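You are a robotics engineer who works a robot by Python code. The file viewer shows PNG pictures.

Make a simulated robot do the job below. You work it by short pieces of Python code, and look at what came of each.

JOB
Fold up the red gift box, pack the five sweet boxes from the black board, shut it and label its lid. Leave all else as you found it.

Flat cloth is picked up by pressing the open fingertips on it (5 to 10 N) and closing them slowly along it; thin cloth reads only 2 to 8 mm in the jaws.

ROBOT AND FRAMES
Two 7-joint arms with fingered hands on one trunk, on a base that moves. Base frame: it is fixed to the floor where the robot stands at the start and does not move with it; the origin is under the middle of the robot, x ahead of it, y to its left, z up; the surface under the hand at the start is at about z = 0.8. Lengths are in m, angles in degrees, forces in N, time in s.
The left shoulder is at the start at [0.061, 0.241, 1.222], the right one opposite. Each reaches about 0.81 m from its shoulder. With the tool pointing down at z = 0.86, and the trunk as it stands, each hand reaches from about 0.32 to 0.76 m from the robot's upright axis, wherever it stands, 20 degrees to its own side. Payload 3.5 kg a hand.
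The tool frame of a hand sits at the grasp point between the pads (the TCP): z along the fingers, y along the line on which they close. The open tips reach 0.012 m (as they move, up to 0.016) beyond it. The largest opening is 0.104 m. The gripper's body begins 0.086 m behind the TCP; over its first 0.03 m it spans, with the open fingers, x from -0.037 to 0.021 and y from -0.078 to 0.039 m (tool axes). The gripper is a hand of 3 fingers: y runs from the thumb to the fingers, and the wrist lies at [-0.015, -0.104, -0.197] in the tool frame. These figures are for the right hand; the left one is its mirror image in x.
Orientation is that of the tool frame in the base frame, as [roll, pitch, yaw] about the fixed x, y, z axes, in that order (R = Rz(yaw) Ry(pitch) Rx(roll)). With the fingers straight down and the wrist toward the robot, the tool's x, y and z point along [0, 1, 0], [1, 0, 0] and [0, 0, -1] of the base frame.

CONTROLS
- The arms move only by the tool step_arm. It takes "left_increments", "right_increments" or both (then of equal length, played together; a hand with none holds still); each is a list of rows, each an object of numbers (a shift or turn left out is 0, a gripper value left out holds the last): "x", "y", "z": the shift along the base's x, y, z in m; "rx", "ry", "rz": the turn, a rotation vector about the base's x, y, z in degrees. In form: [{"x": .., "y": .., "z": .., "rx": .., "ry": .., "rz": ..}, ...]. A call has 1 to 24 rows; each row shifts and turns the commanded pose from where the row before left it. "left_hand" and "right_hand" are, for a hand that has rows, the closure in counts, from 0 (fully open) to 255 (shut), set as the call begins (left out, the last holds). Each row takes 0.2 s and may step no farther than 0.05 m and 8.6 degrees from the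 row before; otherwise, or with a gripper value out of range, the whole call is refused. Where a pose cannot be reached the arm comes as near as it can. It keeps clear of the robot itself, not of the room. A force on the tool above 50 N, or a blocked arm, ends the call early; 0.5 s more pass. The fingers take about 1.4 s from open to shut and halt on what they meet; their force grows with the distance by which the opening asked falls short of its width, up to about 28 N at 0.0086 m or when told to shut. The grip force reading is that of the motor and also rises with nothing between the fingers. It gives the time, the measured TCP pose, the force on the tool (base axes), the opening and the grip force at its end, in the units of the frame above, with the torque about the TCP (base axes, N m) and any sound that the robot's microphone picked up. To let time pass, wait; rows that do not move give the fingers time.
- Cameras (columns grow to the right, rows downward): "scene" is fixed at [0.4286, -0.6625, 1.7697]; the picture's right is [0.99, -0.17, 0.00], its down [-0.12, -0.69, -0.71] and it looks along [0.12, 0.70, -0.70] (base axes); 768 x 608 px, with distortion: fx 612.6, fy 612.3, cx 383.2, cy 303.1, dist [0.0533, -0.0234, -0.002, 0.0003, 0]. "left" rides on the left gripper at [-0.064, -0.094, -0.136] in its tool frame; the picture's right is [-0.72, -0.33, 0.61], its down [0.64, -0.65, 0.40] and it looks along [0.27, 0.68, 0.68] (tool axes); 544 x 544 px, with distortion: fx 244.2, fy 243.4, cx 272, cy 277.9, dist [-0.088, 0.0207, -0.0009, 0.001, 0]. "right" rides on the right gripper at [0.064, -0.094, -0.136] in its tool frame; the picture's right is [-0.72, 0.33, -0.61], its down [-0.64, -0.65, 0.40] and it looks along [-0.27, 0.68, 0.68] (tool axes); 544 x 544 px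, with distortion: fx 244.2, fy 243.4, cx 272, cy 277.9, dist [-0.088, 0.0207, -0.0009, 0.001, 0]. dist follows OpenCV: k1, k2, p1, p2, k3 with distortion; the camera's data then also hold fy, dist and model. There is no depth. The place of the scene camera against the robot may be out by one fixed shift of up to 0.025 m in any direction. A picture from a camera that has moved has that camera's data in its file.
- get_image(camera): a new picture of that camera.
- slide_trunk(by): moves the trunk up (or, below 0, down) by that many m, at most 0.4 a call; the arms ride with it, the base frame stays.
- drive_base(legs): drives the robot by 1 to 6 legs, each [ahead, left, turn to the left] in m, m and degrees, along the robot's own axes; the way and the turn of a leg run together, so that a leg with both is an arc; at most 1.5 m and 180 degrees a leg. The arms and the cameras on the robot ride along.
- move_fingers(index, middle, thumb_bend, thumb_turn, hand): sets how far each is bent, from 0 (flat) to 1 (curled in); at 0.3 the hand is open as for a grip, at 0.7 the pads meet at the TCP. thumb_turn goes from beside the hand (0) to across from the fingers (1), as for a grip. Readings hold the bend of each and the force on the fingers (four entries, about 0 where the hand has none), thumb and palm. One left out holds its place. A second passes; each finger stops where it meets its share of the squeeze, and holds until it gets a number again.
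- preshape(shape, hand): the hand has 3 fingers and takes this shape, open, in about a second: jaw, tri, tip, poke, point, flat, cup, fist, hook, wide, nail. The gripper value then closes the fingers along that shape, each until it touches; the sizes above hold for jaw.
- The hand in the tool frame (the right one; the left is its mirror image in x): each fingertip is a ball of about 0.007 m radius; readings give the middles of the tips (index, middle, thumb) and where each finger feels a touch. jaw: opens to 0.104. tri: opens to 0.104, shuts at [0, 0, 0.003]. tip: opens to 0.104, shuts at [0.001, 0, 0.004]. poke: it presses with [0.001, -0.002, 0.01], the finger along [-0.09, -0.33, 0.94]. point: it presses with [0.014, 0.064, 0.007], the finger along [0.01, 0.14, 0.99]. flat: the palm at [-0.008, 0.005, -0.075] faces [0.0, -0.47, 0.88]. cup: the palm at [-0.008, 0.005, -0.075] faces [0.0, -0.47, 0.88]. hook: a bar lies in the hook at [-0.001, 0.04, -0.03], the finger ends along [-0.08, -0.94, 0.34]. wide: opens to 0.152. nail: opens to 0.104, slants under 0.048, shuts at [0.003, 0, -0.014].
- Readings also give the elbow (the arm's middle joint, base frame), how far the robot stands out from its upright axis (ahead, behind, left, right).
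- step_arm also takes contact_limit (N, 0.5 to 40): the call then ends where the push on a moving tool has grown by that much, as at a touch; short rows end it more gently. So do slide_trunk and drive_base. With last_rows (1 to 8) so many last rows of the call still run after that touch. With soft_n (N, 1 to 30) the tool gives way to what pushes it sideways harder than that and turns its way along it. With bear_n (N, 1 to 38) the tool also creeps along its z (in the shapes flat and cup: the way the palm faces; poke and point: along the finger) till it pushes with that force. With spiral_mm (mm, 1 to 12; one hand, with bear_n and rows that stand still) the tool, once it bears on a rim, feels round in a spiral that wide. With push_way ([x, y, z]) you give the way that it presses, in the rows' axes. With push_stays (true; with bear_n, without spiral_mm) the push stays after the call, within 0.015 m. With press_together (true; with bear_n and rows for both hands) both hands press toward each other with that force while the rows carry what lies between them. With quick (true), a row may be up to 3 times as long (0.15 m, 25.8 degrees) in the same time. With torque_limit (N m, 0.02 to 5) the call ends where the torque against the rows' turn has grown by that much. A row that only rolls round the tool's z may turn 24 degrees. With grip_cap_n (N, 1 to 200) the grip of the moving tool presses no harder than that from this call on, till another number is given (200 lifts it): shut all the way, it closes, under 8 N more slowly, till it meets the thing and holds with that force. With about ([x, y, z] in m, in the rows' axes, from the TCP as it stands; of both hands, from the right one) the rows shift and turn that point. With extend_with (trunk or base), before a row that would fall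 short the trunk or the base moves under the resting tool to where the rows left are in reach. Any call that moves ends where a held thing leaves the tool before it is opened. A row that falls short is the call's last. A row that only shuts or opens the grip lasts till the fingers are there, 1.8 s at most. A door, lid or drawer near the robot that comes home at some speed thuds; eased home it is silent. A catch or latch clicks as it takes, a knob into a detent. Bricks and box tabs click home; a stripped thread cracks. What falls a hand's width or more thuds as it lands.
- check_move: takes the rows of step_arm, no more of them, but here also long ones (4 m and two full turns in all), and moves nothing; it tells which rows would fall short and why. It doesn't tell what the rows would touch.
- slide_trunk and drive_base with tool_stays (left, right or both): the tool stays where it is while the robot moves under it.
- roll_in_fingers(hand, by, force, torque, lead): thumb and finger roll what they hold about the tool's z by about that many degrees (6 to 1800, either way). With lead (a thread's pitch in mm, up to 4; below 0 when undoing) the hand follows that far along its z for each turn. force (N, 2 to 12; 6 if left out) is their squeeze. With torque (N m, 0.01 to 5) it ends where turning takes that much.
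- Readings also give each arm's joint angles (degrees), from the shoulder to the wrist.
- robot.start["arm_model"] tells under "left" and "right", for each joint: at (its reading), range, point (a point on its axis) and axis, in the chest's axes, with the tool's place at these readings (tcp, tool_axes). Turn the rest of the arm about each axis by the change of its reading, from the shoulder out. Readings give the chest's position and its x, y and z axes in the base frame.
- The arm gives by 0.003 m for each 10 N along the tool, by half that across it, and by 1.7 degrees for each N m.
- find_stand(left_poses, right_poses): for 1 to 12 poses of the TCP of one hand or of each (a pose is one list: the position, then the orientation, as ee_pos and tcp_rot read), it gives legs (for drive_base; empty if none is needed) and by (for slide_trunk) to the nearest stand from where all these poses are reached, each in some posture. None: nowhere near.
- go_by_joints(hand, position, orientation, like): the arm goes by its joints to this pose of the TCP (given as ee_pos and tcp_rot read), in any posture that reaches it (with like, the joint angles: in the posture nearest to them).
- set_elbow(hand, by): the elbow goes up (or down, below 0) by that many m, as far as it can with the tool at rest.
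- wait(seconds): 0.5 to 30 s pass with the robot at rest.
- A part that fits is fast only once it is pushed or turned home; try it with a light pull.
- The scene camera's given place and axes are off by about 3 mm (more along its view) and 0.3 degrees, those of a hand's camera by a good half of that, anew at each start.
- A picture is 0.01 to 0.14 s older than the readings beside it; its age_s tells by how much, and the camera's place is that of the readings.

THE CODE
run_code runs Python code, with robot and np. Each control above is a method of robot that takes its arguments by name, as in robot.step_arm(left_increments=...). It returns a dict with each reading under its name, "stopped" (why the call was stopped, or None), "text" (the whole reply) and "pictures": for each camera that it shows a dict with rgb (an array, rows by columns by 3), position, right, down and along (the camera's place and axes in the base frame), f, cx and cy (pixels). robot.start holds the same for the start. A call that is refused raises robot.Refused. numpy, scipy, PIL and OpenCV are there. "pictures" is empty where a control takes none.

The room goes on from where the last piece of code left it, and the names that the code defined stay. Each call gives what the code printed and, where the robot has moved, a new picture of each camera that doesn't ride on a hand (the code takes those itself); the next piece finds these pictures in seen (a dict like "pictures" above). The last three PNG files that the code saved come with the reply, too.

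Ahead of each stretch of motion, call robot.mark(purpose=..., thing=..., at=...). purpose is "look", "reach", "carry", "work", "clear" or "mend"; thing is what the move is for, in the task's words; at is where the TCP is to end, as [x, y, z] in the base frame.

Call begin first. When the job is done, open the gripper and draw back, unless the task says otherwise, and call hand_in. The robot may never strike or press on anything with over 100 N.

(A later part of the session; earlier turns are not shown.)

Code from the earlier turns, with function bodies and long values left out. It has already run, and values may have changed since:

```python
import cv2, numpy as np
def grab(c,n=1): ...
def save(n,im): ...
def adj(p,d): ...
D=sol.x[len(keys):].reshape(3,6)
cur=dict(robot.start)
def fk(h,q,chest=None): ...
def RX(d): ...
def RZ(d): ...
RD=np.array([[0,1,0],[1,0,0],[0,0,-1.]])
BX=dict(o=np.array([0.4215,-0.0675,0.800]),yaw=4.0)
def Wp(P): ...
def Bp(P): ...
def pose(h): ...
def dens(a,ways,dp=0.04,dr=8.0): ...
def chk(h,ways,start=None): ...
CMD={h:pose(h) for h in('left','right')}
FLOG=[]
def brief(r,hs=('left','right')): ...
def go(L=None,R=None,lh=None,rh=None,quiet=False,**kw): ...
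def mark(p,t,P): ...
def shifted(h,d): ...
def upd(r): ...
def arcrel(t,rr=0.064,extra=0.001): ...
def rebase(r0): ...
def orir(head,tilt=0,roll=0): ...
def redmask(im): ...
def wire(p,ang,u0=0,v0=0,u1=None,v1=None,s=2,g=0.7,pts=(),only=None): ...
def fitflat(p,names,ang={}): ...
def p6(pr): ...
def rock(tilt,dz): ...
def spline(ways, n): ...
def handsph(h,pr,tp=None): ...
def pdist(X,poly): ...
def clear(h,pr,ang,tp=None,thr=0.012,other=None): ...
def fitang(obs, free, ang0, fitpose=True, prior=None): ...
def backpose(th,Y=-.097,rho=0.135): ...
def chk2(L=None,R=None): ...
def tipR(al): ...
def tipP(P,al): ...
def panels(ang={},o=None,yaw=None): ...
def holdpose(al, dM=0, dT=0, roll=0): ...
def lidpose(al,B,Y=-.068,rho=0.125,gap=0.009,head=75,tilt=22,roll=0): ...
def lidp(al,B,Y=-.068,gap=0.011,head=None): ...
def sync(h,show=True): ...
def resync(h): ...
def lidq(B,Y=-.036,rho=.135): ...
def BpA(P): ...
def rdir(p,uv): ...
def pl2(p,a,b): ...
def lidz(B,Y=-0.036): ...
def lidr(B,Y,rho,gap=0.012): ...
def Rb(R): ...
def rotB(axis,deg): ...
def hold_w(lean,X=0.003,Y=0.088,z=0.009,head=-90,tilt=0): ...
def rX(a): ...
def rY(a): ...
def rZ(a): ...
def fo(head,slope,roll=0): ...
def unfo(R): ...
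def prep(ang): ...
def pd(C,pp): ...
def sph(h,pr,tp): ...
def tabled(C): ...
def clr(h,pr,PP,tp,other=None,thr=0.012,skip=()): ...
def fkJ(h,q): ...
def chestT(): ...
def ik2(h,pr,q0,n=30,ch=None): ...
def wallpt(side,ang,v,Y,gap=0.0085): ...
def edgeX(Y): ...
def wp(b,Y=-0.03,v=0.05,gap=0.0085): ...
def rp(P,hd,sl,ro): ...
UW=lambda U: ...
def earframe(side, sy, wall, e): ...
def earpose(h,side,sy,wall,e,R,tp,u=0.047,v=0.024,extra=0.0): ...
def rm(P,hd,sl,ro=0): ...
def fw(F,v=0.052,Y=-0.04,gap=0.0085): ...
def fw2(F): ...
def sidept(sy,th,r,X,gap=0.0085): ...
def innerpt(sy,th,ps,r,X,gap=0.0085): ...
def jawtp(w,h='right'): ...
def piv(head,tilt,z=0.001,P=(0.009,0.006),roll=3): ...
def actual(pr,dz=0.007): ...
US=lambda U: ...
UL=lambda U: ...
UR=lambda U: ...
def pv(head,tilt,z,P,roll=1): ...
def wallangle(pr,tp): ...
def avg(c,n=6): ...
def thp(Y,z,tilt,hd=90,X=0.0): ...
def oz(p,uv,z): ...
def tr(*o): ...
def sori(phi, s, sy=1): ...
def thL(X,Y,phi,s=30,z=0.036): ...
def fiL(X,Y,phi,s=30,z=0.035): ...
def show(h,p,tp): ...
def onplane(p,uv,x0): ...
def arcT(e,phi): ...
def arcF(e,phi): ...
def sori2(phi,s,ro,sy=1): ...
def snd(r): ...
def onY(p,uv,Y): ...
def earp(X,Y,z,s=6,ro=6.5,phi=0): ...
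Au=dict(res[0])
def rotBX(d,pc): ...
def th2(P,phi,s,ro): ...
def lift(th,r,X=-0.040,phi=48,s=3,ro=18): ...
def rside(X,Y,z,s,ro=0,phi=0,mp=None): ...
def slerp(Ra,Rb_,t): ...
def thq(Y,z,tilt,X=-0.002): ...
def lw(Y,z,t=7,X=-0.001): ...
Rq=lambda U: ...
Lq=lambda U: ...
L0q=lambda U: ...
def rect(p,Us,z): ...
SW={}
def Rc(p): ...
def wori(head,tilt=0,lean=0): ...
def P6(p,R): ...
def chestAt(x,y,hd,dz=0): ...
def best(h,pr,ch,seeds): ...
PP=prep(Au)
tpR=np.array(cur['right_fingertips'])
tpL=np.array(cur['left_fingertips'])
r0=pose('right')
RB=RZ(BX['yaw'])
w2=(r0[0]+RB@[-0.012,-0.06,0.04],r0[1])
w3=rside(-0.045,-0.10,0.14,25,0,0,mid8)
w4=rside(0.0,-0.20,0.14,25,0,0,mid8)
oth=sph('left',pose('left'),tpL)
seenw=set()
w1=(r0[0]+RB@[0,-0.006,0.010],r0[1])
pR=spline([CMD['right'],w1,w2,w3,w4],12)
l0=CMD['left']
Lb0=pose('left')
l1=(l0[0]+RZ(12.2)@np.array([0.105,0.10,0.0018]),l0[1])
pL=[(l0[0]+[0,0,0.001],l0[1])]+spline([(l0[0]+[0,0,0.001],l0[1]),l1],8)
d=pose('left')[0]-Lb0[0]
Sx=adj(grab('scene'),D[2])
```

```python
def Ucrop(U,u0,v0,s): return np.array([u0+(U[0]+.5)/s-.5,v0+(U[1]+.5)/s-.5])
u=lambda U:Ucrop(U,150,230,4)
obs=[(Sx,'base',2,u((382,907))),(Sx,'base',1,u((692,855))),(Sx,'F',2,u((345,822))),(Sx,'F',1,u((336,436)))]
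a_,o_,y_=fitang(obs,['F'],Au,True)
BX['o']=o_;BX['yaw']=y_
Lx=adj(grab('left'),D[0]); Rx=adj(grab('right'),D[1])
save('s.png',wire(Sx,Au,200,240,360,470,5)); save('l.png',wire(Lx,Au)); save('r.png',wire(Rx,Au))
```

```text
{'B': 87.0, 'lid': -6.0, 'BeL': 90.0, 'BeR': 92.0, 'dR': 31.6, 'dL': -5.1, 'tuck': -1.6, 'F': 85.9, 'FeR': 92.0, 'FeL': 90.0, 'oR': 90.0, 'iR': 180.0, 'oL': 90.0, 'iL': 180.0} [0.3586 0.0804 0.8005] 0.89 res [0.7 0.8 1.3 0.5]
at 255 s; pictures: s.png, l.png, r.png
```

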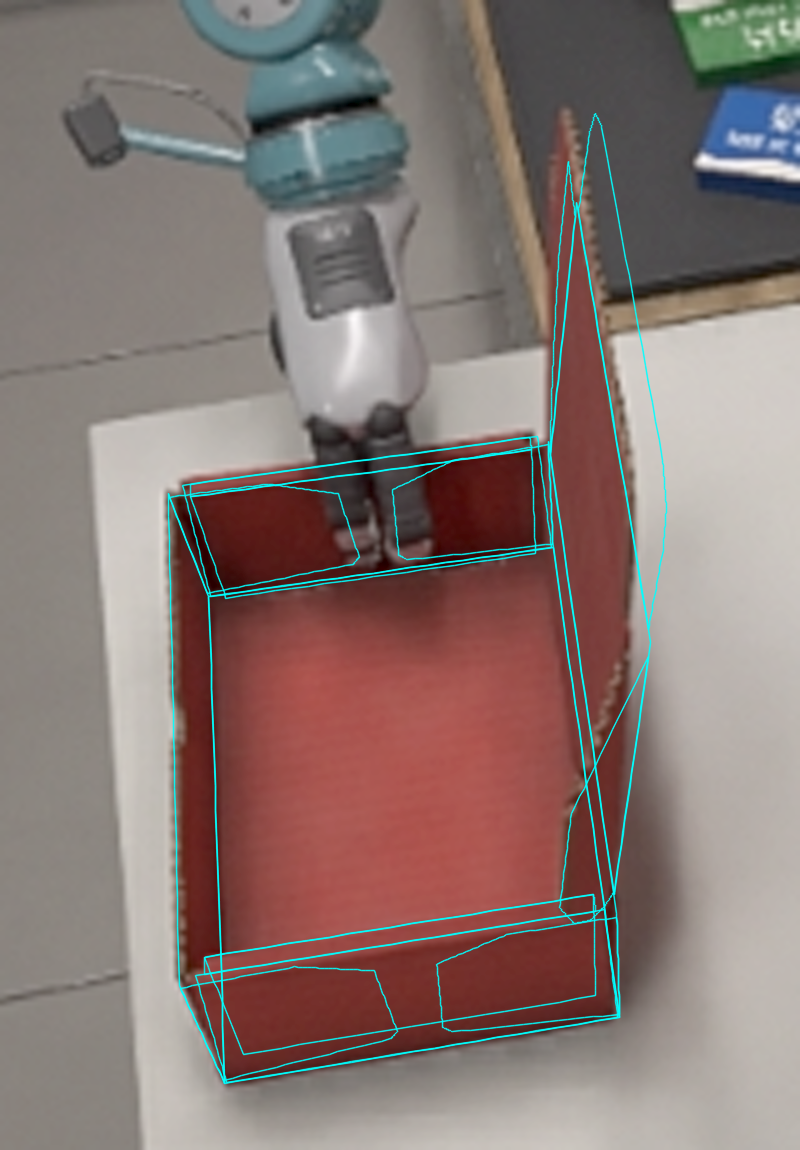

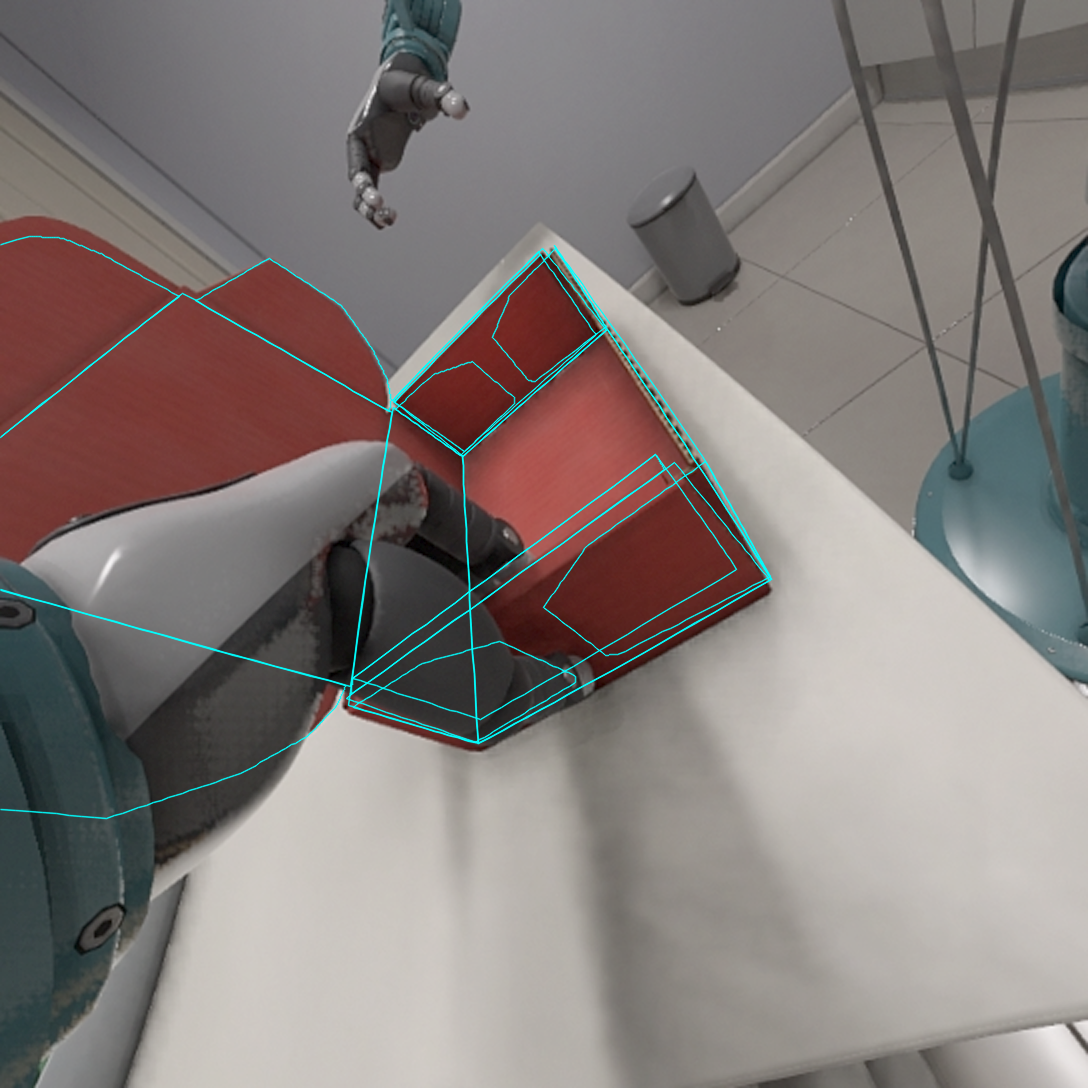

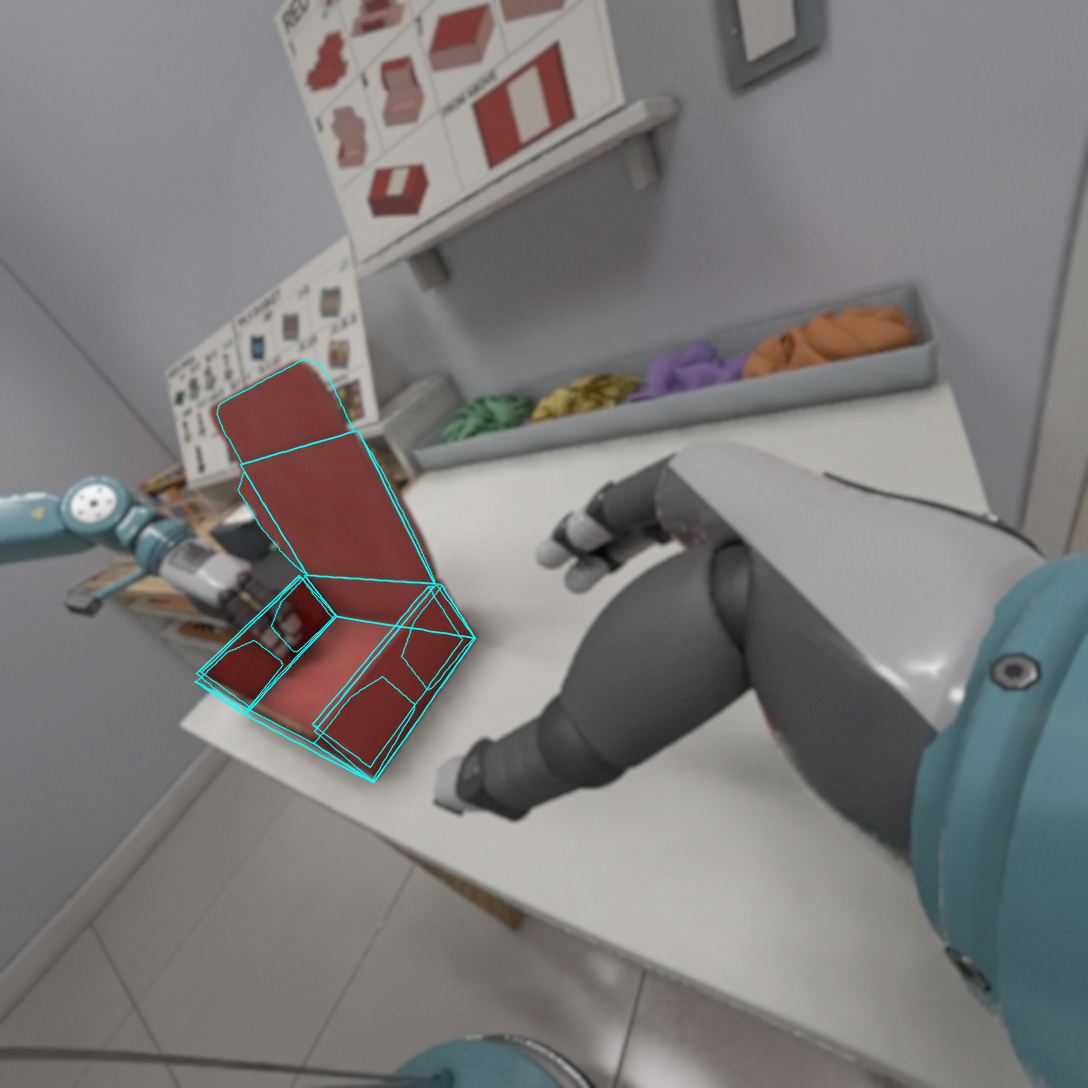

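```python
x0,y0,h0=cur['robot x, y, heading']; tgt=np.array([-0.015,0.25,0]); th=-20-h0
dl=RZ(-h0-th/2)@(tgt-[x0,y0,0])/np.sinc(np.radians(th/2)/np.pi)
print(dl,th)
pl=pose('left'); pend=tgt+RZ(th)@(pl[0]-[x0,y0,0])
mark('carry','red gift box',pend)
r=upd(robot.drive_base(legs=[[float(dl[0]),float(dl[1]),float(th)]]))
print(r['text'])
x1,y1,h1=cur['robot x, y, heading']
for h in ('left','right'):
    CMD[h]=(np.array([x1,y1,0])+RZ(h1-h0)@(CMD[h][0]-[x0,y0,0]),RZ(h1-h0)@CMD[h][1])
BX['o']=np.array([x1,y1,0])+RZ(h1-h0)@(BX['o']-[x0,y0,0]); BX['yaw']+=h1-h0
print(BX); brief(cur)
Sx=adj(grab('scene'),D[2]); save('s.png',wire(Sx,Au,180,240,400,480,5))
```

```text
[0.0389209  0.25442907 0.        ] -32.2
time_s: 257.2
left_ee_pos: [0.4491, 0.1893, 0.8287]
left_tcp_rot: [174.1, 0.1, -22.1]
left_wrist_force: [0.4, 0.8, 1.2]
left_wrist_torque: [0.01, 0.04, 0.0]
left_width: 0.0072
left_finger_force: 14.7
left_shape: wide
left_bend: [0.68, 0.69, 0.68, 1.0]
left_finger forces: [10.5, 2.4, 0.1, 0.0, 13.4, 0.0]
left_fingertips: [[-0.0049, 0.0086, 0.0041], [0.011, 0.0102, 0.003], [0.0003, -0.0087, 0.0013]]
left_touch: [[-0.0061, 0.0052, 0.0045], [0.0106, 0.0046, 0.0025], [-0.001, -0.0037, 0.0029]]
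left_joint angles: [76.9, 38.1, -100.4, 84.3, -60.1, 40.6, 110.7]
left_elbow: [0.398, 0.5279, 1.1334]
right_ee_pos: [0.2002, -0.1657, 0.9465]
right_tcp_rot: [-179.7, -64.9, 68.0]
right_wrist_force: [0.4, -0.9, -0.4]
right_wrist_torque: [-0.01, -0.01, -0.01]
right_width: 0.0849
right_finger_force: 0.1
right_shape: jaw
right_bend: [0.37, 0.37, 0.38, 0.98]
right_finger forces: [0.0, 0.0, 0.0, 0.1, 0.1, 0.0]
right_fingertips: [[0.0057, 0.0494, 0.0036], [-0.0109, 0.0505, 0.0034], [0.0008, -0.0502, 0.0028]]
right_joint angles: [-50.5, 67.0, 26.0, 112.5, -25.7, 33.4, 150.0]
right_elbow: [-0.2071, -0.2397, 1.1407]
trunk travel left (down, up): [-0.318, 0.436]
robot x, y, heading: [-0.017, 0.2471, -19.6]
stands out: [0.533, 0.24, 0.474, 0.59]
chest position: [0.0196, 0.233, 1.2234]
chest axes: [[0.9354, -0.3349, -0.1131], [0.3371, 0.9415, 0.0004], [0.1064, -0.0385, 0.9936]]
{'o': array([0.38888586, 0.08752883, 0.8005    ]), 'yaw': np.float64(-30.90704414717039)}
L B [-0.0006  0.1182  0.0282] rot [174.1, 0.1, -22.1] F [0.4, 0.8, 1.2] w 0.0072 gf 14.7 ff [10.5, 2.4, 0.1, 0.0, 13.4, 0.0] q [  77   38 -100   84  -60   41  111]
   tipsB [[-0.0041, 0.1086, 0.025], [0.0119, 0.1096, 0.0262], [-0.0016, 0.1267, 0.026]] bend [0.68, 0.69, 0.68, 1.0] cmd-meas [-0.0006 -0.0028 -0.0004]
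R B [-0.0318 -0.3142  0.146 ] rot [-179.7, -64.9, 68.0] F [0.4, -0.9, -0.4] w 0.0849 gf 0.1 ff [0.0, 0.0, 0.0, 0.1, 0.1, 0.0] q [-50  67  26 112 -26  33 150]
   tipsB [[0.016, -0.3007, 0.1495], [0.0183, -0.3077, 0.1346], [-0.0818, -0.3194, 0.1456]] bend [0.37, 0.37, 0.38, 0.98] cmd-meas [-0.0005  0.0003  0.0005]
at 257 s; pictures: scene, s.png
```

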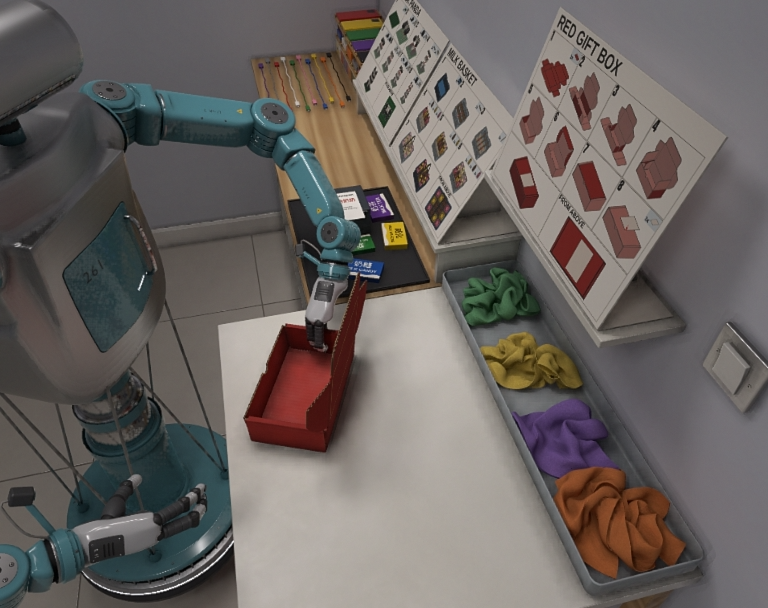

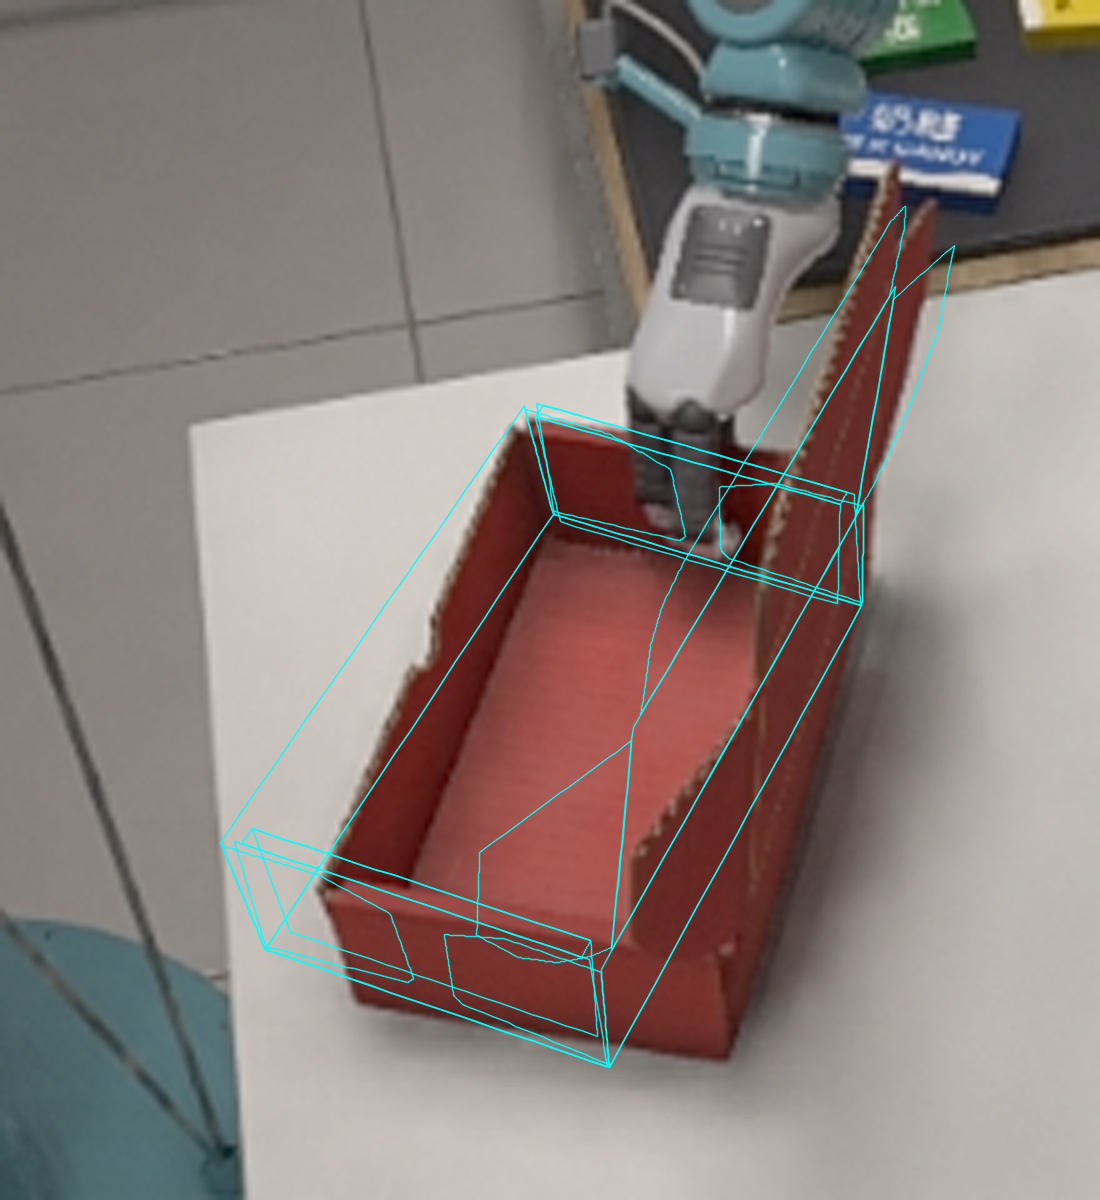

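```python
u=lambda U:Ucrop(U,180,240,5)
obs=[(Sx,'base',2,u((356,1002))),(Sx,'base',1,u((729,1058))),(Sx,'F',2,u((320,886))),(Sx,'F',1,u((516,428)))]
BX['yaw']=-20; BX['o']=np.array([0.408,0.078,0.8005])
a_,o_,y_=fitang(obs,['F'],Au,True)
BX['o']=o_;BX['yaw']=y_
Lx=adj(grab('left'),D[0]); Rx=adj(grab('right'),D[1])
save('s.png',wire(Sx,Au,200,240,400,480,5)); save('l.png',wire(Lx,Au)); save('r.png',wire(Rx,Au))
brief(cur)
```

```text
{'B': 87.0, 'lid': -6.0, 'BeL': 90.0, 'BeR': 92.0, 'dR': 31.6, 'dL': -5.1, 'tuck': -1.6, 'F': 87.4, 'FeR': 92.0, 'FeL': 90.0, 'oR': 90.0, 'iR': 180.0, 'oL': 90.0, 'iL': 180.0} [0.4078 0.0808 0.8005] -20.49 res [0.8 0.4 1.7 0.5]
L B [0.0007 0.1161 0.0282] rot [174.1, 0.1, -22.1] F [0.4, 0.8, 1.2] w 0.0072 gf 14.7 ff [10.5, 2.4, 0.1, 0.0, 13.4, 0.0] q [  77   38 -100   84  -60   41  111]
   tipsB [[-0.0044, 0.1072, 0.025], [0.0114, 0.1053, 0.0262], [0.0013, 0.1246, 0.026]] bend [0.68, 0.69, 0.68, 1.0] cmd-meas [-0.0006 -0.0028 -0.0004]
R B [-0.1082 -0.3036  0.146 ] rot [-179.7, -64.9, 68.0] F [0.4, -0.9, -0.4] w 0.0849 gf 0.1 ff [0.0, 0.0, 0.0, 0.1, 0.1, 0.0] q [-50  67  26 112 -26  33 150]
   tipsB [[-0.0587, -0.299, 0.1495], [-0.0577, -0.3062, 0.1346], [-0.1583, -0.2996, 0.1456]] bend [0.37, 0.37, 0.38, 0.98] cmd-meas [-0.0005  0.0003  0.0005]
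at 257 s; pictures: s.png, l.png, r.png
```

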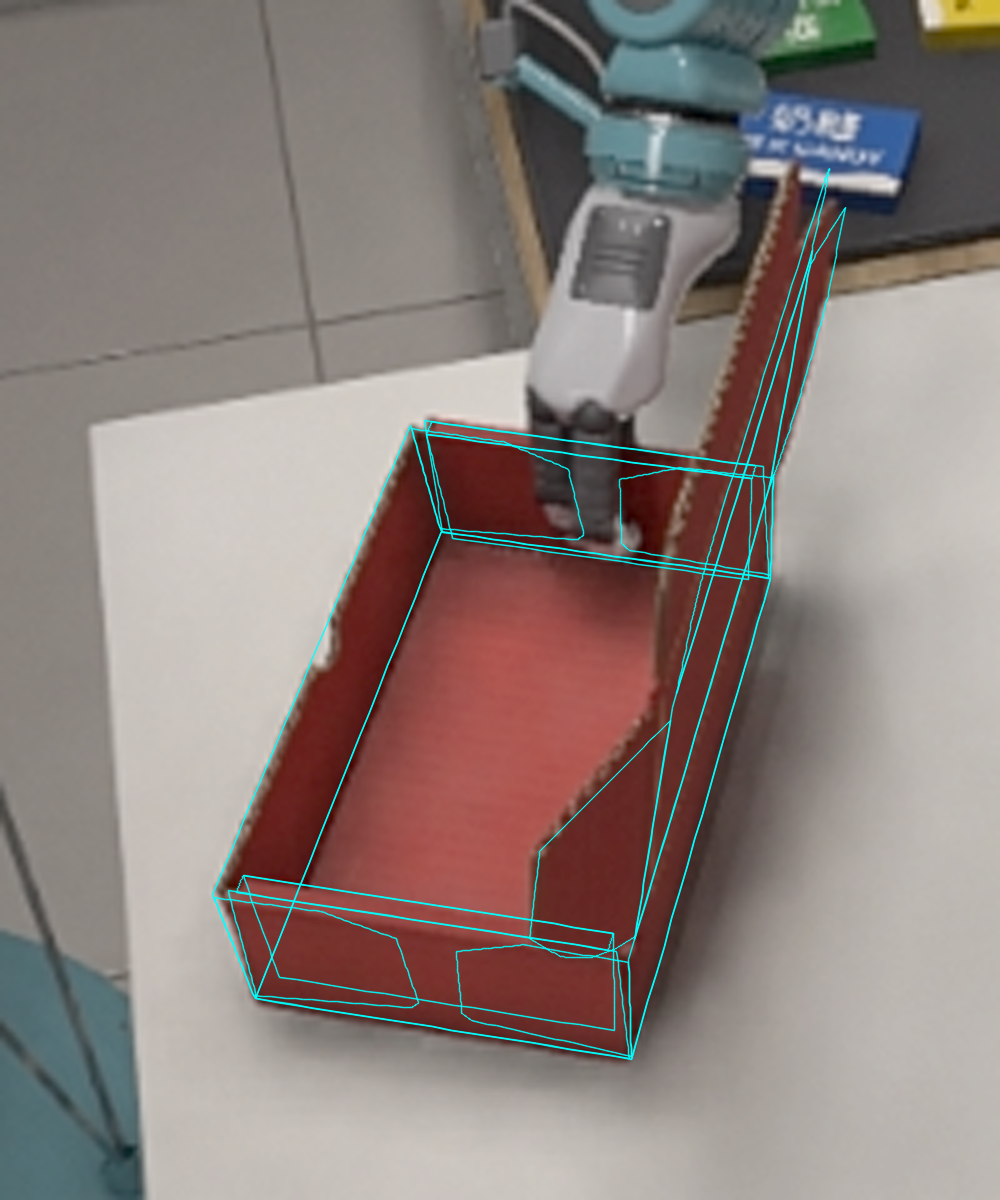

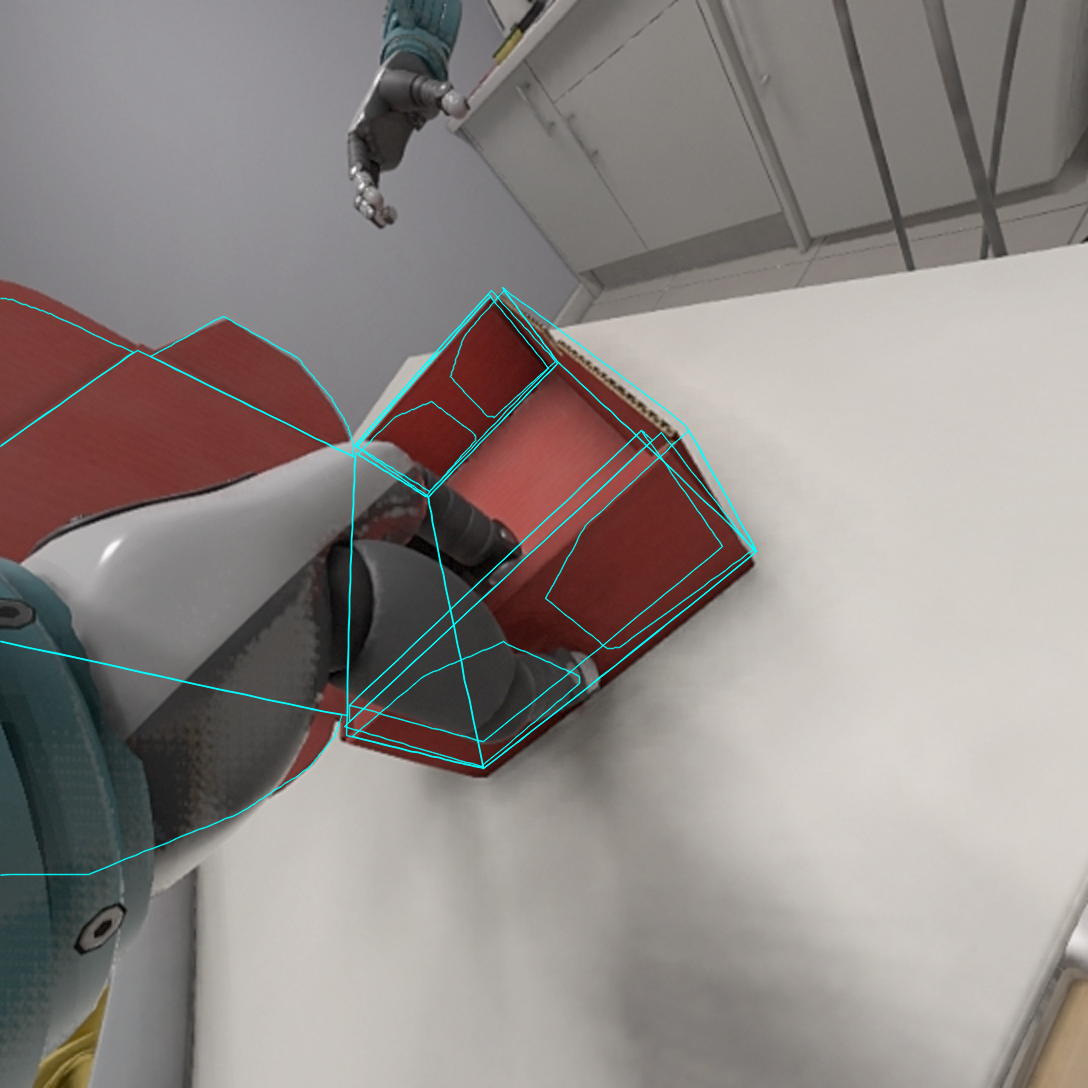

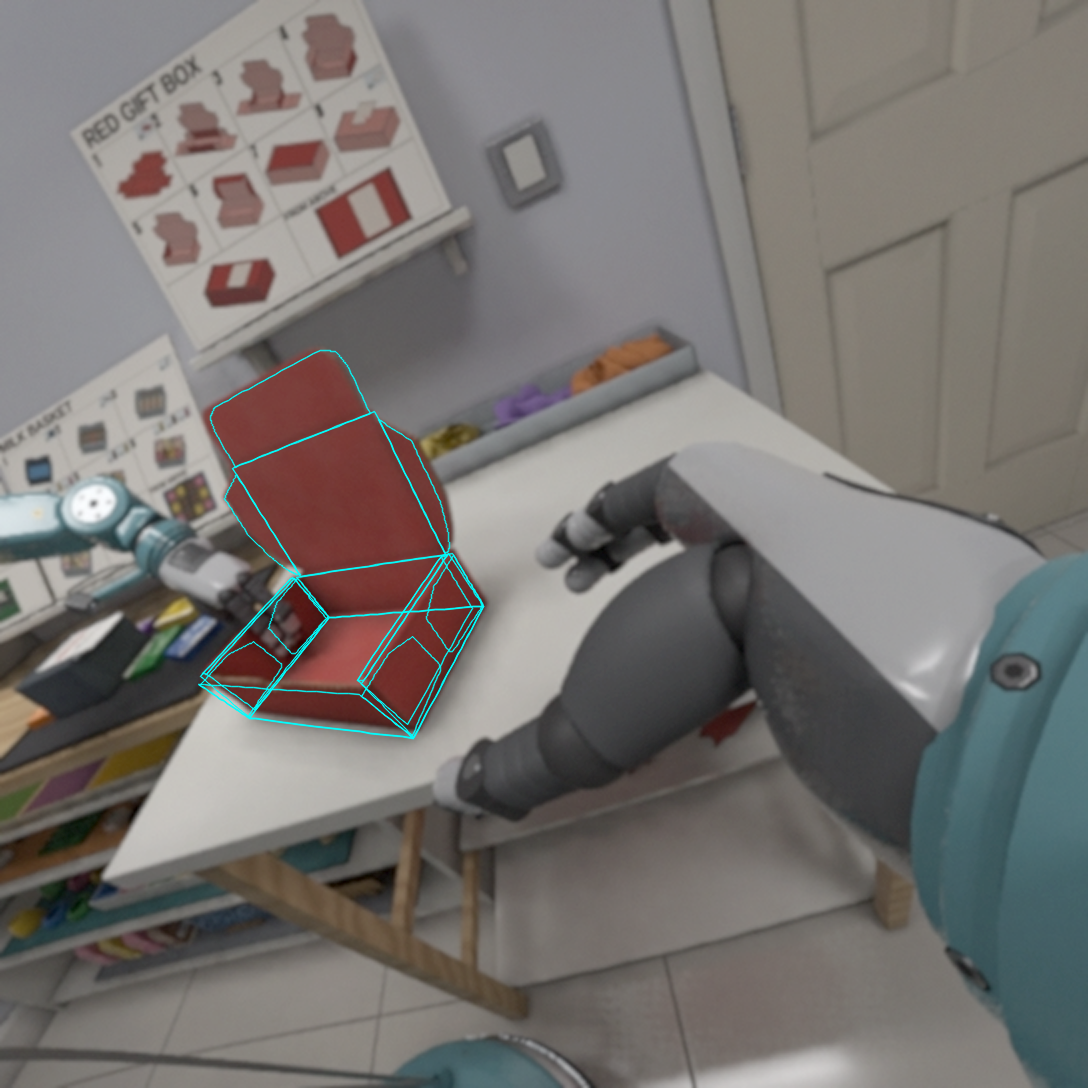

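```python
Au.update(F=88,lid=-3,tuck=1)
def pp1(V):
    V=np.array(V,float); n=np.zeros(3)
    for i in range(1,len(V)-1): n+=np.cross(V[i]-V[0],V[i+1]-V[0])
    n/=np.linalg.norm(n); E=np.roll(V,-1,0)-V
    return (V,E,(E**2).sum(1),n,np.cross(n,E))
def prism(nm,top,z0):
    top=np.array(top,float); bot=top.copy(); bot[:,2]=z0; o={nm+'T':pp1(top)}
    for i in range(4): o[nm+str(i)]=pp1([top[i],top[(i+1)%4],bot[(i+1)%4],bot[i]])
    return o
ENV={}; ENV.update(prism('disp',SW['disp']['P'],0.808)); ENV['label']=pp1(SW['label']['P']); ENV['board']=pp1(SW['board']['P'])
def gori(head,lean): return RZ(head)@RX(lean)@RD     # lean>0: hand leans to tool -x (camera side)
print((gori(0,10)@[0,0,-1]).round(3))
GP=np.array([0.001,0,0.003])
def gpose(c,head,lean,z): R=gori(head,lean); return (np.array([c[0],c[1],z])-R@GP,R)
def bpose(X,Y,hd,lean,z): return gpose(Wp([X,Y,0]),BX['yaw']+hd,lean,0.8005+z)
tw=jawtp(0.096,'left'); print(tw)
PP=prep(Au); 
for lean in (0,6,9,12):
    print(lean,'back',clr('left',bpose(0.035,0,-90,lean,0.012),PP,tw,thr=0.015))
for lean in (0,-6,-12):
    print(lean,'front',clr('left',bpose(-0.027,0,90,lean,0.012),PP,tw,thr=0.015))
seq=[shifted('left',[0,0,0.075]),bpose(0,0.25,-45,8,0.11),gpose(SW['blue']['c'],-21,10,0.87),gpose(SW['blue']['c'],-21,10,0.817),bpose(0,0.22,-50,10,0.11),bpose(0.035,0,-90,10,0.10),bpose(0.035,0,-90,10,0.012),bpose(0.02,0,-90,10,0.10),bpose(0,0.25,-45,10,0.11),gpose(SW['green']['c'],6,10,0.817),gpose(SW['blue']['c'],20,0,0.92),gpose(SW['yellow']['c'],86,-12,0.87),gpose(SW['yellow']['c'],86,-12,0.817),bpose(-0.04,0.3,90,-12,0.11),bpose(-0.027,0,90,-12,0.10),bpose(-0.027,0,90,-12,0.012)]
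print(chk('left',seq,CMD['left']))
def simq(h,ways,q=None,start=None,ch=None):
    q=np.array(cur[h+'_joint angles']) if q is None else np.array(q,float); a=start or CMD[h]
    for w in ways:
        em=0
        for p in dens(a,[w],0.02,5): q,e,el,wr=ik2(h,p,q,20,ch); em=max(em,e)
        print(Bp(w[0]).round(3),'q',q.round(0),'err',round(em,4),'elbowB',Bp(el).round(2)); a=w
    return q
simq('left',seq)
```

```text
[ 0.    -0.174  0.985]
[[-0.006   0.055   0.004 ]
 [ 0.011   0.055   0.004 ]
 [ 0.     -0.0558  0.003 ]]
0 back {'idx-base': 2, 'mid-base': 2, 'thb-base': 2, 'palm-lid': 2, 'flange-lid': -15, 'flange-dL': -13, 'flange-tuck': -16, 'idx-table': 4, 'mid-table': 4, 'thb-table': 4}
6 back {'idx-base': 1, 'mid-base': 3, 'thb-base': 2, 'flange-lid': 6, 'flange-dL': 7, 'flange-tuck': 5, 'idx-table': 3, 'mid-table': 5, 'thb-table': 4}
9 back {'idx-base': 1, 'mid-base': 4, 'thb-base': 2, 'idx-table': 3, 'mid-table': 6, 'thb-table': 4}
12 back {'idx-base': 1, 'mid-base': 4, 'thb-base': 2, 'idx-table': 3, 'mid-table': 6, 'thb-table': 4}
0 front {'idx-base': 2, 'mid-base': 2, 'thb-base': 2, 'idx-table': 4, 'mid-table': 4, 'thb-table': 4}
-6 front {'idx-base': 3, 'mid-base': 1, 'thb-base': 2, 'idx-table': 5, 'mid-table': 3, 'thb-table': 4}
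-12 front {'idx-base': 3, 'mid-base': 0, 'thb-base': 2, 'midP-F': 10, 'mid-F': 14, 'idx-table': 5, 'mid-table': 2, 'thb-table': 4}
left hand would fall short: row 3, 4, 10, 11, 12, 13, 14, 15, 16 (row 3: joint 5, 7 at its end (1 is at the shoulder); short by 0.016 m and 6.0 degrees; another posture of the arm reaches the last pose; with extend_with the robot looks for a place from which the rows are in reach)
left fingertips at the last pose, as now bent (base frame): [[0.392, 0.099, 0.813], [0.378, 0.106, 0.811], [0.382, 0.084, 0.814]]
[0.001 0.113 0.103] q [  86.   42. -101.   93.  -61.   44.  120.] err 0.0 elbowB [-0.16  0.43  0.37]
[-0.001  0.249  0.113] q [  25.   46.  -22.  120. -128.   74.  170.] err 0.0001 elbowB [-0.31  0.46  0.22]
[0.035 0.364 0.072] q [  17.   19.    9.  110. -162.   84.  170.] err 0.0262 elbowB [-0.32  0.35  0.15]
[0.035 0.364 0.019] q [  13.   19.    7.  103. -162.   73.  170.] err 0.0275 elbowB [-0.34  0.35  0.14]
[-0.001  0.219  0.113] q [  21.   24.   -9.  121. -139.   90.  153.] err 0.0165 elbowB [-0.31  0.37  0.16]
[0.033 0.    0.103] q [  43.    3.  -33.   89. -132.   87.  129.] err 0.0 elbowB [-0.2   0.25  0.19]
[0.033 0.    0.015] q [  38.    3.  -35.   79. -134.   75.  120.] err 0.0 elbowB [-0.22  0.25  0.18]
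[ 0.018 -0.     0.103] q [  41.    4.  -34.   93. -133.   88.  131.] err 0.0 elbowB [-0.21  0.25  0.19]
[-0.001  0.249  0.113] q [  19.   26.   -5.  121. -139.   89.  155.] err 0.0 elbowB [-0.32  0.38  0.16]
[0.001 0.447 0.019] q [   9.   14.   29.  103. -162.   74.  170.] err 0.0817 elbowB [-0.36  0.34  0.13]
[0.036 0.365 0.123] q [  17.   -1.   40.  119. -162.   87.  170.] err 0.1502 elbowB [-0.32  0.26  0.13]
[0.088 0.507 0.073] q [ 100.   -9.  132.   69. -160.  -31.   96.] err 0.2334 elbowB [-0.1   0.23  0.42]
[0.088 0.507 0.02 ] q [  91.   -7.  130.   61. -159.  -31.  101.] err 0.0 elbowB [-0.1   0.24  0.37]
[-0.04   0.3    0.113] q [123. -21. 145. 119. -67. -17. -17.] err 0.1166 elbowB [-0.13  0.16  0.53]
[-0.027  0.     0.103] q [  76.  -21.  116.    4. -162. -107.  141.] err 0.3029 elbowB [-0.13  0.17  0.31]
[-0.027  0.     0.015] q [  64.  -21.  107.    4. -162.  -97.  148.] err 0.3033 elbowB [-0.16  0.17  0.26]
at 257 s; pictures: scene
```

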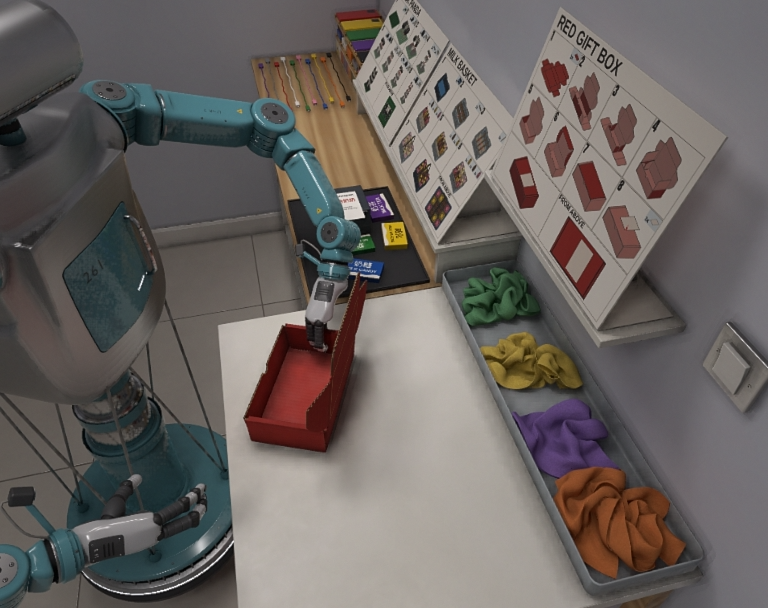

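```python
def track(h,ways,q=None,start=None):
    q=np.array(cur[h+'_joint angles']) if q is None else np.array(q,float); a=start or CMD[h]
    for p in dens(a,ways,0.02,5): q,e,el,wr=ik2(h,p,q,20)
    return q
tw2=np.array([[-0.006,0.07,-0.004],[0.011,0.07,-0.003],[0,-0.071,-0.005]])
A=gpose(SW['blue']['c'],-21,9,0.89)
qA,e,el,wr=ik2('left',A,[25,30,-20,105,35,-75,-15],50); print(qA.round(0),e)
for st in [shifted('left',[-0.005,0.0,0.075]),shifted('left',[-0.02,0.06,0.09])]:
    q0=track('left',[st]); print('start',q0.round(0))
    for s in np.linspace(0,1,11):
        p,R,P,Ax=fk('left',q0+(qA-q0)*s)
        print(Bp(p).round(3),(RZ(-BX['yaw'])@R[:,2]).round(2),clr('left',(p,R),{**PP,**ENV},tw2,thr=0.02))
print(); simq('left',seq[3:],qA,A)
```

```text
[ 19.  34.  -6. 113.  21. -84.  11.] 1.8089070781103894e-05
start [  87.   42. -101.   95.  -61.   43.  121.]
[-0.004  0.113  0.103] [-0.   -0.1  -0.99] {}
[0.022 0.045 0.152] [ 0.16 -0.4  -0.9 ] {}
[0.058 0.011 0.209] [ 0.34 -0.58 -0.74] {'mid-tuck': 16}
[0.1   0.013 0.26 ] [ 0.53 -0.62 -0.58] {'thb-lid': 0, 'thbP-tuck': 9, 'thb-tuck': -8}
[0.141 0.046 0.292] [ 0.7  -0.53 -0.48] {'thbP-tuck': -6, 'thb-tuck': -6}
[0.174 0.101 0.298] [ 0.8  -0.36 -0.48] {}
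[0.19  0.166 0.278] [ 0.81 -0.17 -0.57] {}
[0.184 0.232 0.237] [ 0.71 -0.   -0.71] {}
[0.154 0.288 0.186] [ 0.52  0.11 -0.85] {}
[0.103 0.333 0.134] [ 0.27  0.16 -0.95] {}
[0.035 0.364 0.092] [ 0.    0.16 -0.99] {}
start [ 87.  53. -99.  99. -59.  48. 116.]
[-0.019  0.173  0.118] [-0.   -0.1  -0.99] {}
[0.016 0.104 0.162] [ 0.19 -0.38 -0.91] {}
[0.055 0.065 0.216] [ 0.38 -0.54 -0.75] {}
[0.097 0.059 0.266] [ 0.57 -0.58 -0.58] {'thb-lid': 9, 'thb-dL': 16, 'thb-tuck': -1}
[0.137 0.083 0.3  ] [ 0.73 -0.49 -0.48] {}
[0.17  0.13  0.309] [ 0.82 -0.32 -0.46] {}
[0.186 0.188 0.291] [ 0.83 -0.13 -0.54] {}
[0.182 0.248 0.25 ] [ 0.73  0.03 -0.68] {}
[0.154 0.299 0.196] [ 0.54  0.13 -0.83] {}
[0.104 0.338 0.14 ] [ 0.28  0.17 -0.94] {}
[0.035 0.364 0.092] [ 0.    0.16 -0.99] {}

[0.035 0.364 0.019] q [ 14.  31.  -9. 104.  16. -71.  11.] err 0.0 elbowB [-0.34  0.4   0.17]
[-0.001  0.219  0.113] q [ 25.  37. -20. 121.  47. -80. -16.] err 0.0 elbowB [-0.3   0.42  0.2 ]
[0.033 0.    0.103] q [ 49.  10. -43.  89.  56. -80. -45.] err 0.0 elbowB [-0.18  0.28  0.21]
[0.033 0.    0.015] q [ 43.   9. -45.  79.  54. -69. -55.] err 0.0 elbowB [-0.21  0.28  0.19]
[ 0.018 -0.     0.103] q [ 47.  11. -43.  93.  55. -81. -43.] err 0.0 elbowB [-0.19  0.29  0.21]
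[-0.001  0.249  0.113] q [ 22.  40. -17. 121.  47. -79. -14.] err 0.0 elbowB [-0.31  0.44  0.2 ]
[0.001 0.447 0.019] q [ 10.  31.  -0. 105.   5. -79.  29.] err 0.0 elbowB [-0.36  0.4   0.16]
[0.036 0.365 0.123] q [  26.   21.   -4.  114.   -3. -104.   41.] err 0.0 elbowB [-0.28  0.35  0.16]
[0.088 0.507 0.073] q [ 44.  14.   7.  69. -31. -97.  90.] err 0.0 elbowB [-0.2   0.33  0.21]
[0.088 0.507 0.02 ] q [ 42.  13.   7.  61. -31. -89.  95.] err 0.0 elbowB [-0.21  0.32  0.2 ]
[-0.04   0.3    0.113] q [  17.  -10.   -5.  122.  -53. -113.   69.] err 0.0 elbowB [-0.32  0.19  0.13]
[-0.027  0.     0.103] q [  21.  -21.  -40.   89.  -48. -113.  114.] err 0.0788 elbowB [-0.31  0.12  0.16]
[-0.027  0.     0.015] q [  30.  -21.  -45.   68.  -33. -113.  131.] err 0.0692 elbowB [-0.27  0.12  0.18]
at 257 s; pictures: none, as the robot has not moved
```

```python
c0,R0c=chestT()
for dz in (0,-0.06,-0.12):
  for nm,hd in (('yellow',-94),('purple',-84)):
    for lean in (6,10,14):
        pr=gpose(SW[nm]['c'],hd,lean,0.817); sh=c0+R0c@[0.02,0.2405,0]+[0,0,dz]
        q,e,el,wr=ik2('left',pr,[55,40,-30,40,70,-60,-60],60,(c0+[0,0,dz],R0c))
        print(dz,nm,lean,'d',np.linalg.norm(pr[0]+pr[1]@[0.015,-0.104,-0.197]-sh).round(3),round(e,4),q.round(0),clr('left',pr,{k:v for k,v in ENV.items() if k!='board'},tw,thr=0.02) if dz==0 else '')
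for st in [shifted('left',[-0.05,0.10,0.10]),bpose(-0.05,0.24,-80,6,0.13),bpose(-0.04,0.28,-70,6,0.13)]:
  for seed in ([25,30,-20,105,35,-75,-15],[70,50,-80,105,70,-45,-15]):
    qA,e,el,wr=ik2('left',A,seed,50)
    q0=track('left',[shifted('left',[0,0,0.07]),st]); print('start',q0.round(0),'->',qA.round(0))
    pts=[];w={}
    for s in np.linspace(0,1,21):
        p,R,P,Ax=fk('left',q0+(qA-q0)*s); pts.append(Bp(p))
        for k,v in clr('left',(p,R),{**PP,**ENV},tw2,thr=0.04).items(): w[k]=min(w.get(k,99),v)
    pts=np.array(pts); print('   ',pts[::4].round(2).tolist(),'len',np.linalg.norm(np.diff(pts,axis=0),axis=1).sum().round(2),w)
```

```text
0 yellow 6 d 0.611 0.0325 [  60.   40.  -22.   24.   78.  -86. -111.] {}
0 yellow 10 d 0.599 0.019 [  57.   41.  -22.   27.   82.  -82. -112.] {}
0 yellow 14 d 0.588 0.0048 [  67.   37.  -26.    7.   83.  -78. -126.] {'thbP-dispT': 19, 'thbP-disp0': 19, 'thbP-disp1': 19}
0 purple 6 d 0.625 0.0513 [  53.   50.  -13.   24.   79.  -88. -113.] {'idxP-dispT': 17, 'thbP-dispT': 18, 'idxP-disp1': 17, 'thbP-disp1': 18, 'thbP-disp2': 18}
0 purple 10 d 0.613 0.0355 [  49.   51.  -14.   28.   85.  -83. -113.] {'idxP-dispT': 12, 'thbP-dispT': 14, 'palm-dispT': 16, 'idxP-disp1': 12, 'idx-disp1': 19, 'thbP-disp1': 14, 'palm-disp1': 16, 'thbP-disp2': 14}
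0 purple 14 d 0.602 0.0274 [  64.   47.  -16.    4.   80.  -81. -129.] {'idxP-dispT': 7, 'thbP-dispT': 10, 'palm-dispT': 11, 'idxP-disp1': 7, 'idx-disp1': 16, 'thbP-disp1': 10, 'palm-disp1': 11, 'thbP-disp2': 10}
-0.06 yellow 6 d 0.594 0.0134 [  65.   42.  -22.   25.   77.  -90. -107.] 
-0.06 yellow 10 d 0.581 0.0002 [  68.   42.  -29.   20.   83.  -86. -112.] 
-0.06 yellow 14 d 0.569 0.0001 [  58.   46.  -25.   36.   87.  -82. -107.] 
-0.06 purple 6 d 0.608 0.0286 [  57.   53.  -13.   28.   79.  -92. -107.] 
-0.06 purple 10 d 0.596 0.0187 [  73.   49.  -17.    4.   72.  -88. -123.] 
-0.06 purple 14 d 0.584 0.001 [  66.   52.  -25.   11.   86.  -84. -122.] 
-0.12 yellow 6 d 0.582 0.0003 [  77.   42.  -32.   19.   81.  -93. -106.] 
-0.12 yellow 10 d 0.569 0.0001 [  66.   48.  -28.   36.   85.  -91. -100.] 
-0.12 yellow 14 d 0.557 0.0 [ 60.  51. -25.  46.  88. -87. -98.] 
-0.12 purple 6 d 0.597 0.0192 [  82.   50.  -19.    4.   65.  -95. -117.] 
-0.12 purple 10 d 0.584 0.001 [  76.   53.  -28.   11.   82.  -91. -115.] 
-0.12 purple 14 d 0.572 0.0 [  59.   59.  -22.   34.   90.  -88. -107.] 
start [  88.   62. -100.  106.  -58.   50.  113.] -> [ 19.  34.  -6. 113.  21. -84.  11.]
    [[-0.05, 0.21, 0.13], [0.04, 0.1, 0.22], [0.12, 0.11, 0.31], [0.18, 0.2, 0.3], [0.15, 0.31, 0.21], [0.04, 0.36, 0.09]] len 0.74 {'thb-dL': 33, 'mid-tuck': 40, 'thb-lid': 37, 'thb-tuck': 33}
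start [  88.   62. -100.  106.  -58.   50.  113.] -> [ 59.  67. -71. 113.  36. -61.  52.]
    [[-0.05, 0.21, 0.13], [0.01, 0.16, 0.18], [0.08, 0.17, 0.21], [0.12, 0.24, 0.2], [0.11, 0.31, 0.15], [0.04, 0.36, 0.09]] len 0.46 {'mid-tuck': 13, 'idx-tuck': 13}
start [  96.   70. -108.  118.  -77.   41.  134.] -> [ 19.  34.  -6. 113.  21. -84.  11.]
    [[-0.05, 0.24, 0.13], [0.02, 0.12, 0.23], [0.1, 0.11, 0.33], [0.17, 0.2, 0.34], [0.15, 0.31, 0.23], [0.04, 0.36, 0.09]] len 0.78 {}
start [  96.   70. -108.  118.  -77.   41.  134.] -> [ 59.  67. -71. 113.  36. -61.  52.]
    [[-0.05, 0.24, 0.13], [-0.01, 0.18, 0.19], [0.06, 0.18, 0.23], [0.11, 0.24, 0.22], [0.11, 0.31, 0.16], [0.04, 0.36, 0.09]] len 0.47 {'mid-tuck': 33, 'idx-tuck': 33}
start [  97.   75. -109.  116.  -79.   40.  139.] -> [ 19.  34.  -6. 113.  21. -84.  11.]
    [[-0.04, 0.28, 0.13], [0.04, 0.16, 0.23], [0.11, 0.14, 0.33], [0.17, 0.22, 0.34], [0.15, 0.32, 0.23], [0.04, 0.36, 0.09]] len 0.76 {'mid-tuck': 34}
start [  97.   75. -109.  116.  -79.   40.  139.] -> [ 59.  67. -71. 113.  36. -61.  52.]
    [[-0.04, 0.28, 0.13], [0.01, 0.21, 0.19], [0.07, 0.21, 0.23], [0.11, 0.26, 0.22], [0.11, 0.33, 0.17], [0.04, 0.36, 0.09]] len 0.45 {}
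at 257 s; pictures: none, as the robot has not moved
```

```python
for lean in (6,9,12):
    ps=[gpose(SW['purple']['c']+[0.004,0,0],-84,lean,0.817),gpose(SW['purple']['c']+[0.004,0,0],-84,lean,0.90),gpose(SW['yellow']['c'],-94,lean,0.817),bpose(-0.025,0,-90,lean,0.012)]
    print(lean,robot.find_stand(left_poses=[p6(p) for p in ps])['text'].replace('\n',' '))
print(robot.start['text'][:1500])
```

```text
6 legs: [[0.0, 0.225, 0.0]] by: -0.2
9 legs: [[0.0, 0.225, 0.0]] by: -0.2
12 legs: [[0.0, 0.075, 0.0]] by: -0.2
time_s: 0.0
left_ee_pos: [0.4394, 0.1541, 0.979]
left_tcp_rot: [-180.0, 0.0, 90.0]
left_wrist_force: [-0.1, 0.2, 0.2]
left_wrist_torque: [0.01, 0.03, -0.03]
left_width: 0.1036
left_finger_force: 0.1
left_shape: jaw
left_bend: [0.3, 0.3, 0.3, 0.97]
left_finger forces: [0.1, 0.0, 0.0, 0.0, 0.0, 0.0]
left_fingertips: [[-0.0052, 0.0592, 0.0031], [0.0113, 0.0585, 0.0042], [0.0003, -0.0586, 0.002]]
left_joint angles: [24.9, -4.1, -14.0, 132.5, -9.1, -115.0, 8.2]
left_elbow: [0.1824, 0.2127, 0.944]
right_ee_pos: [0.3915, -0.2992, 0.9671]
right_tcp_rot: [179.9, 0.0, 90.0]
right_wrist_force: [0.1, 0.2, 0.6]
right_wrist_torque: [-0.01, -0.05, -0.01]
right_width: 0.1035
right_finger_force: 0.1
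right_shape: jaw
right_bend: [0.3, 0.3, 0.3, 0.97]
right_finger forces: [0.0, 0.1, 0.1, 0.1, 0.0, 0.1]
right_fingertips: [[0.006, 0.0578, 0.0034], [-0.0108, 0.0584, 0.0038], [0.0002, -0.059, 0.002]]
right_joint angles: [9.5, 39.4, 3.4, 141.5, 34.5, -100.0, 28.3]
right_elbow: [0.1034, -0.4334, 0.9915]
trunk travel left (down, up): [-0.318, 0.436]
robot x, y, heading: [0.0005, -0.0032, -0.0]
stands out: [0.515, 0.24, 0.297, 0.508]
chest position: [0.0407, -0.0005, 1.2252]
chest axes: [[0.9936, 0.0, -0.113], [0.0, 1.0, 0.0], [0.113, 0.0, 0.9936]]
at 257 s; pictures: scene
```

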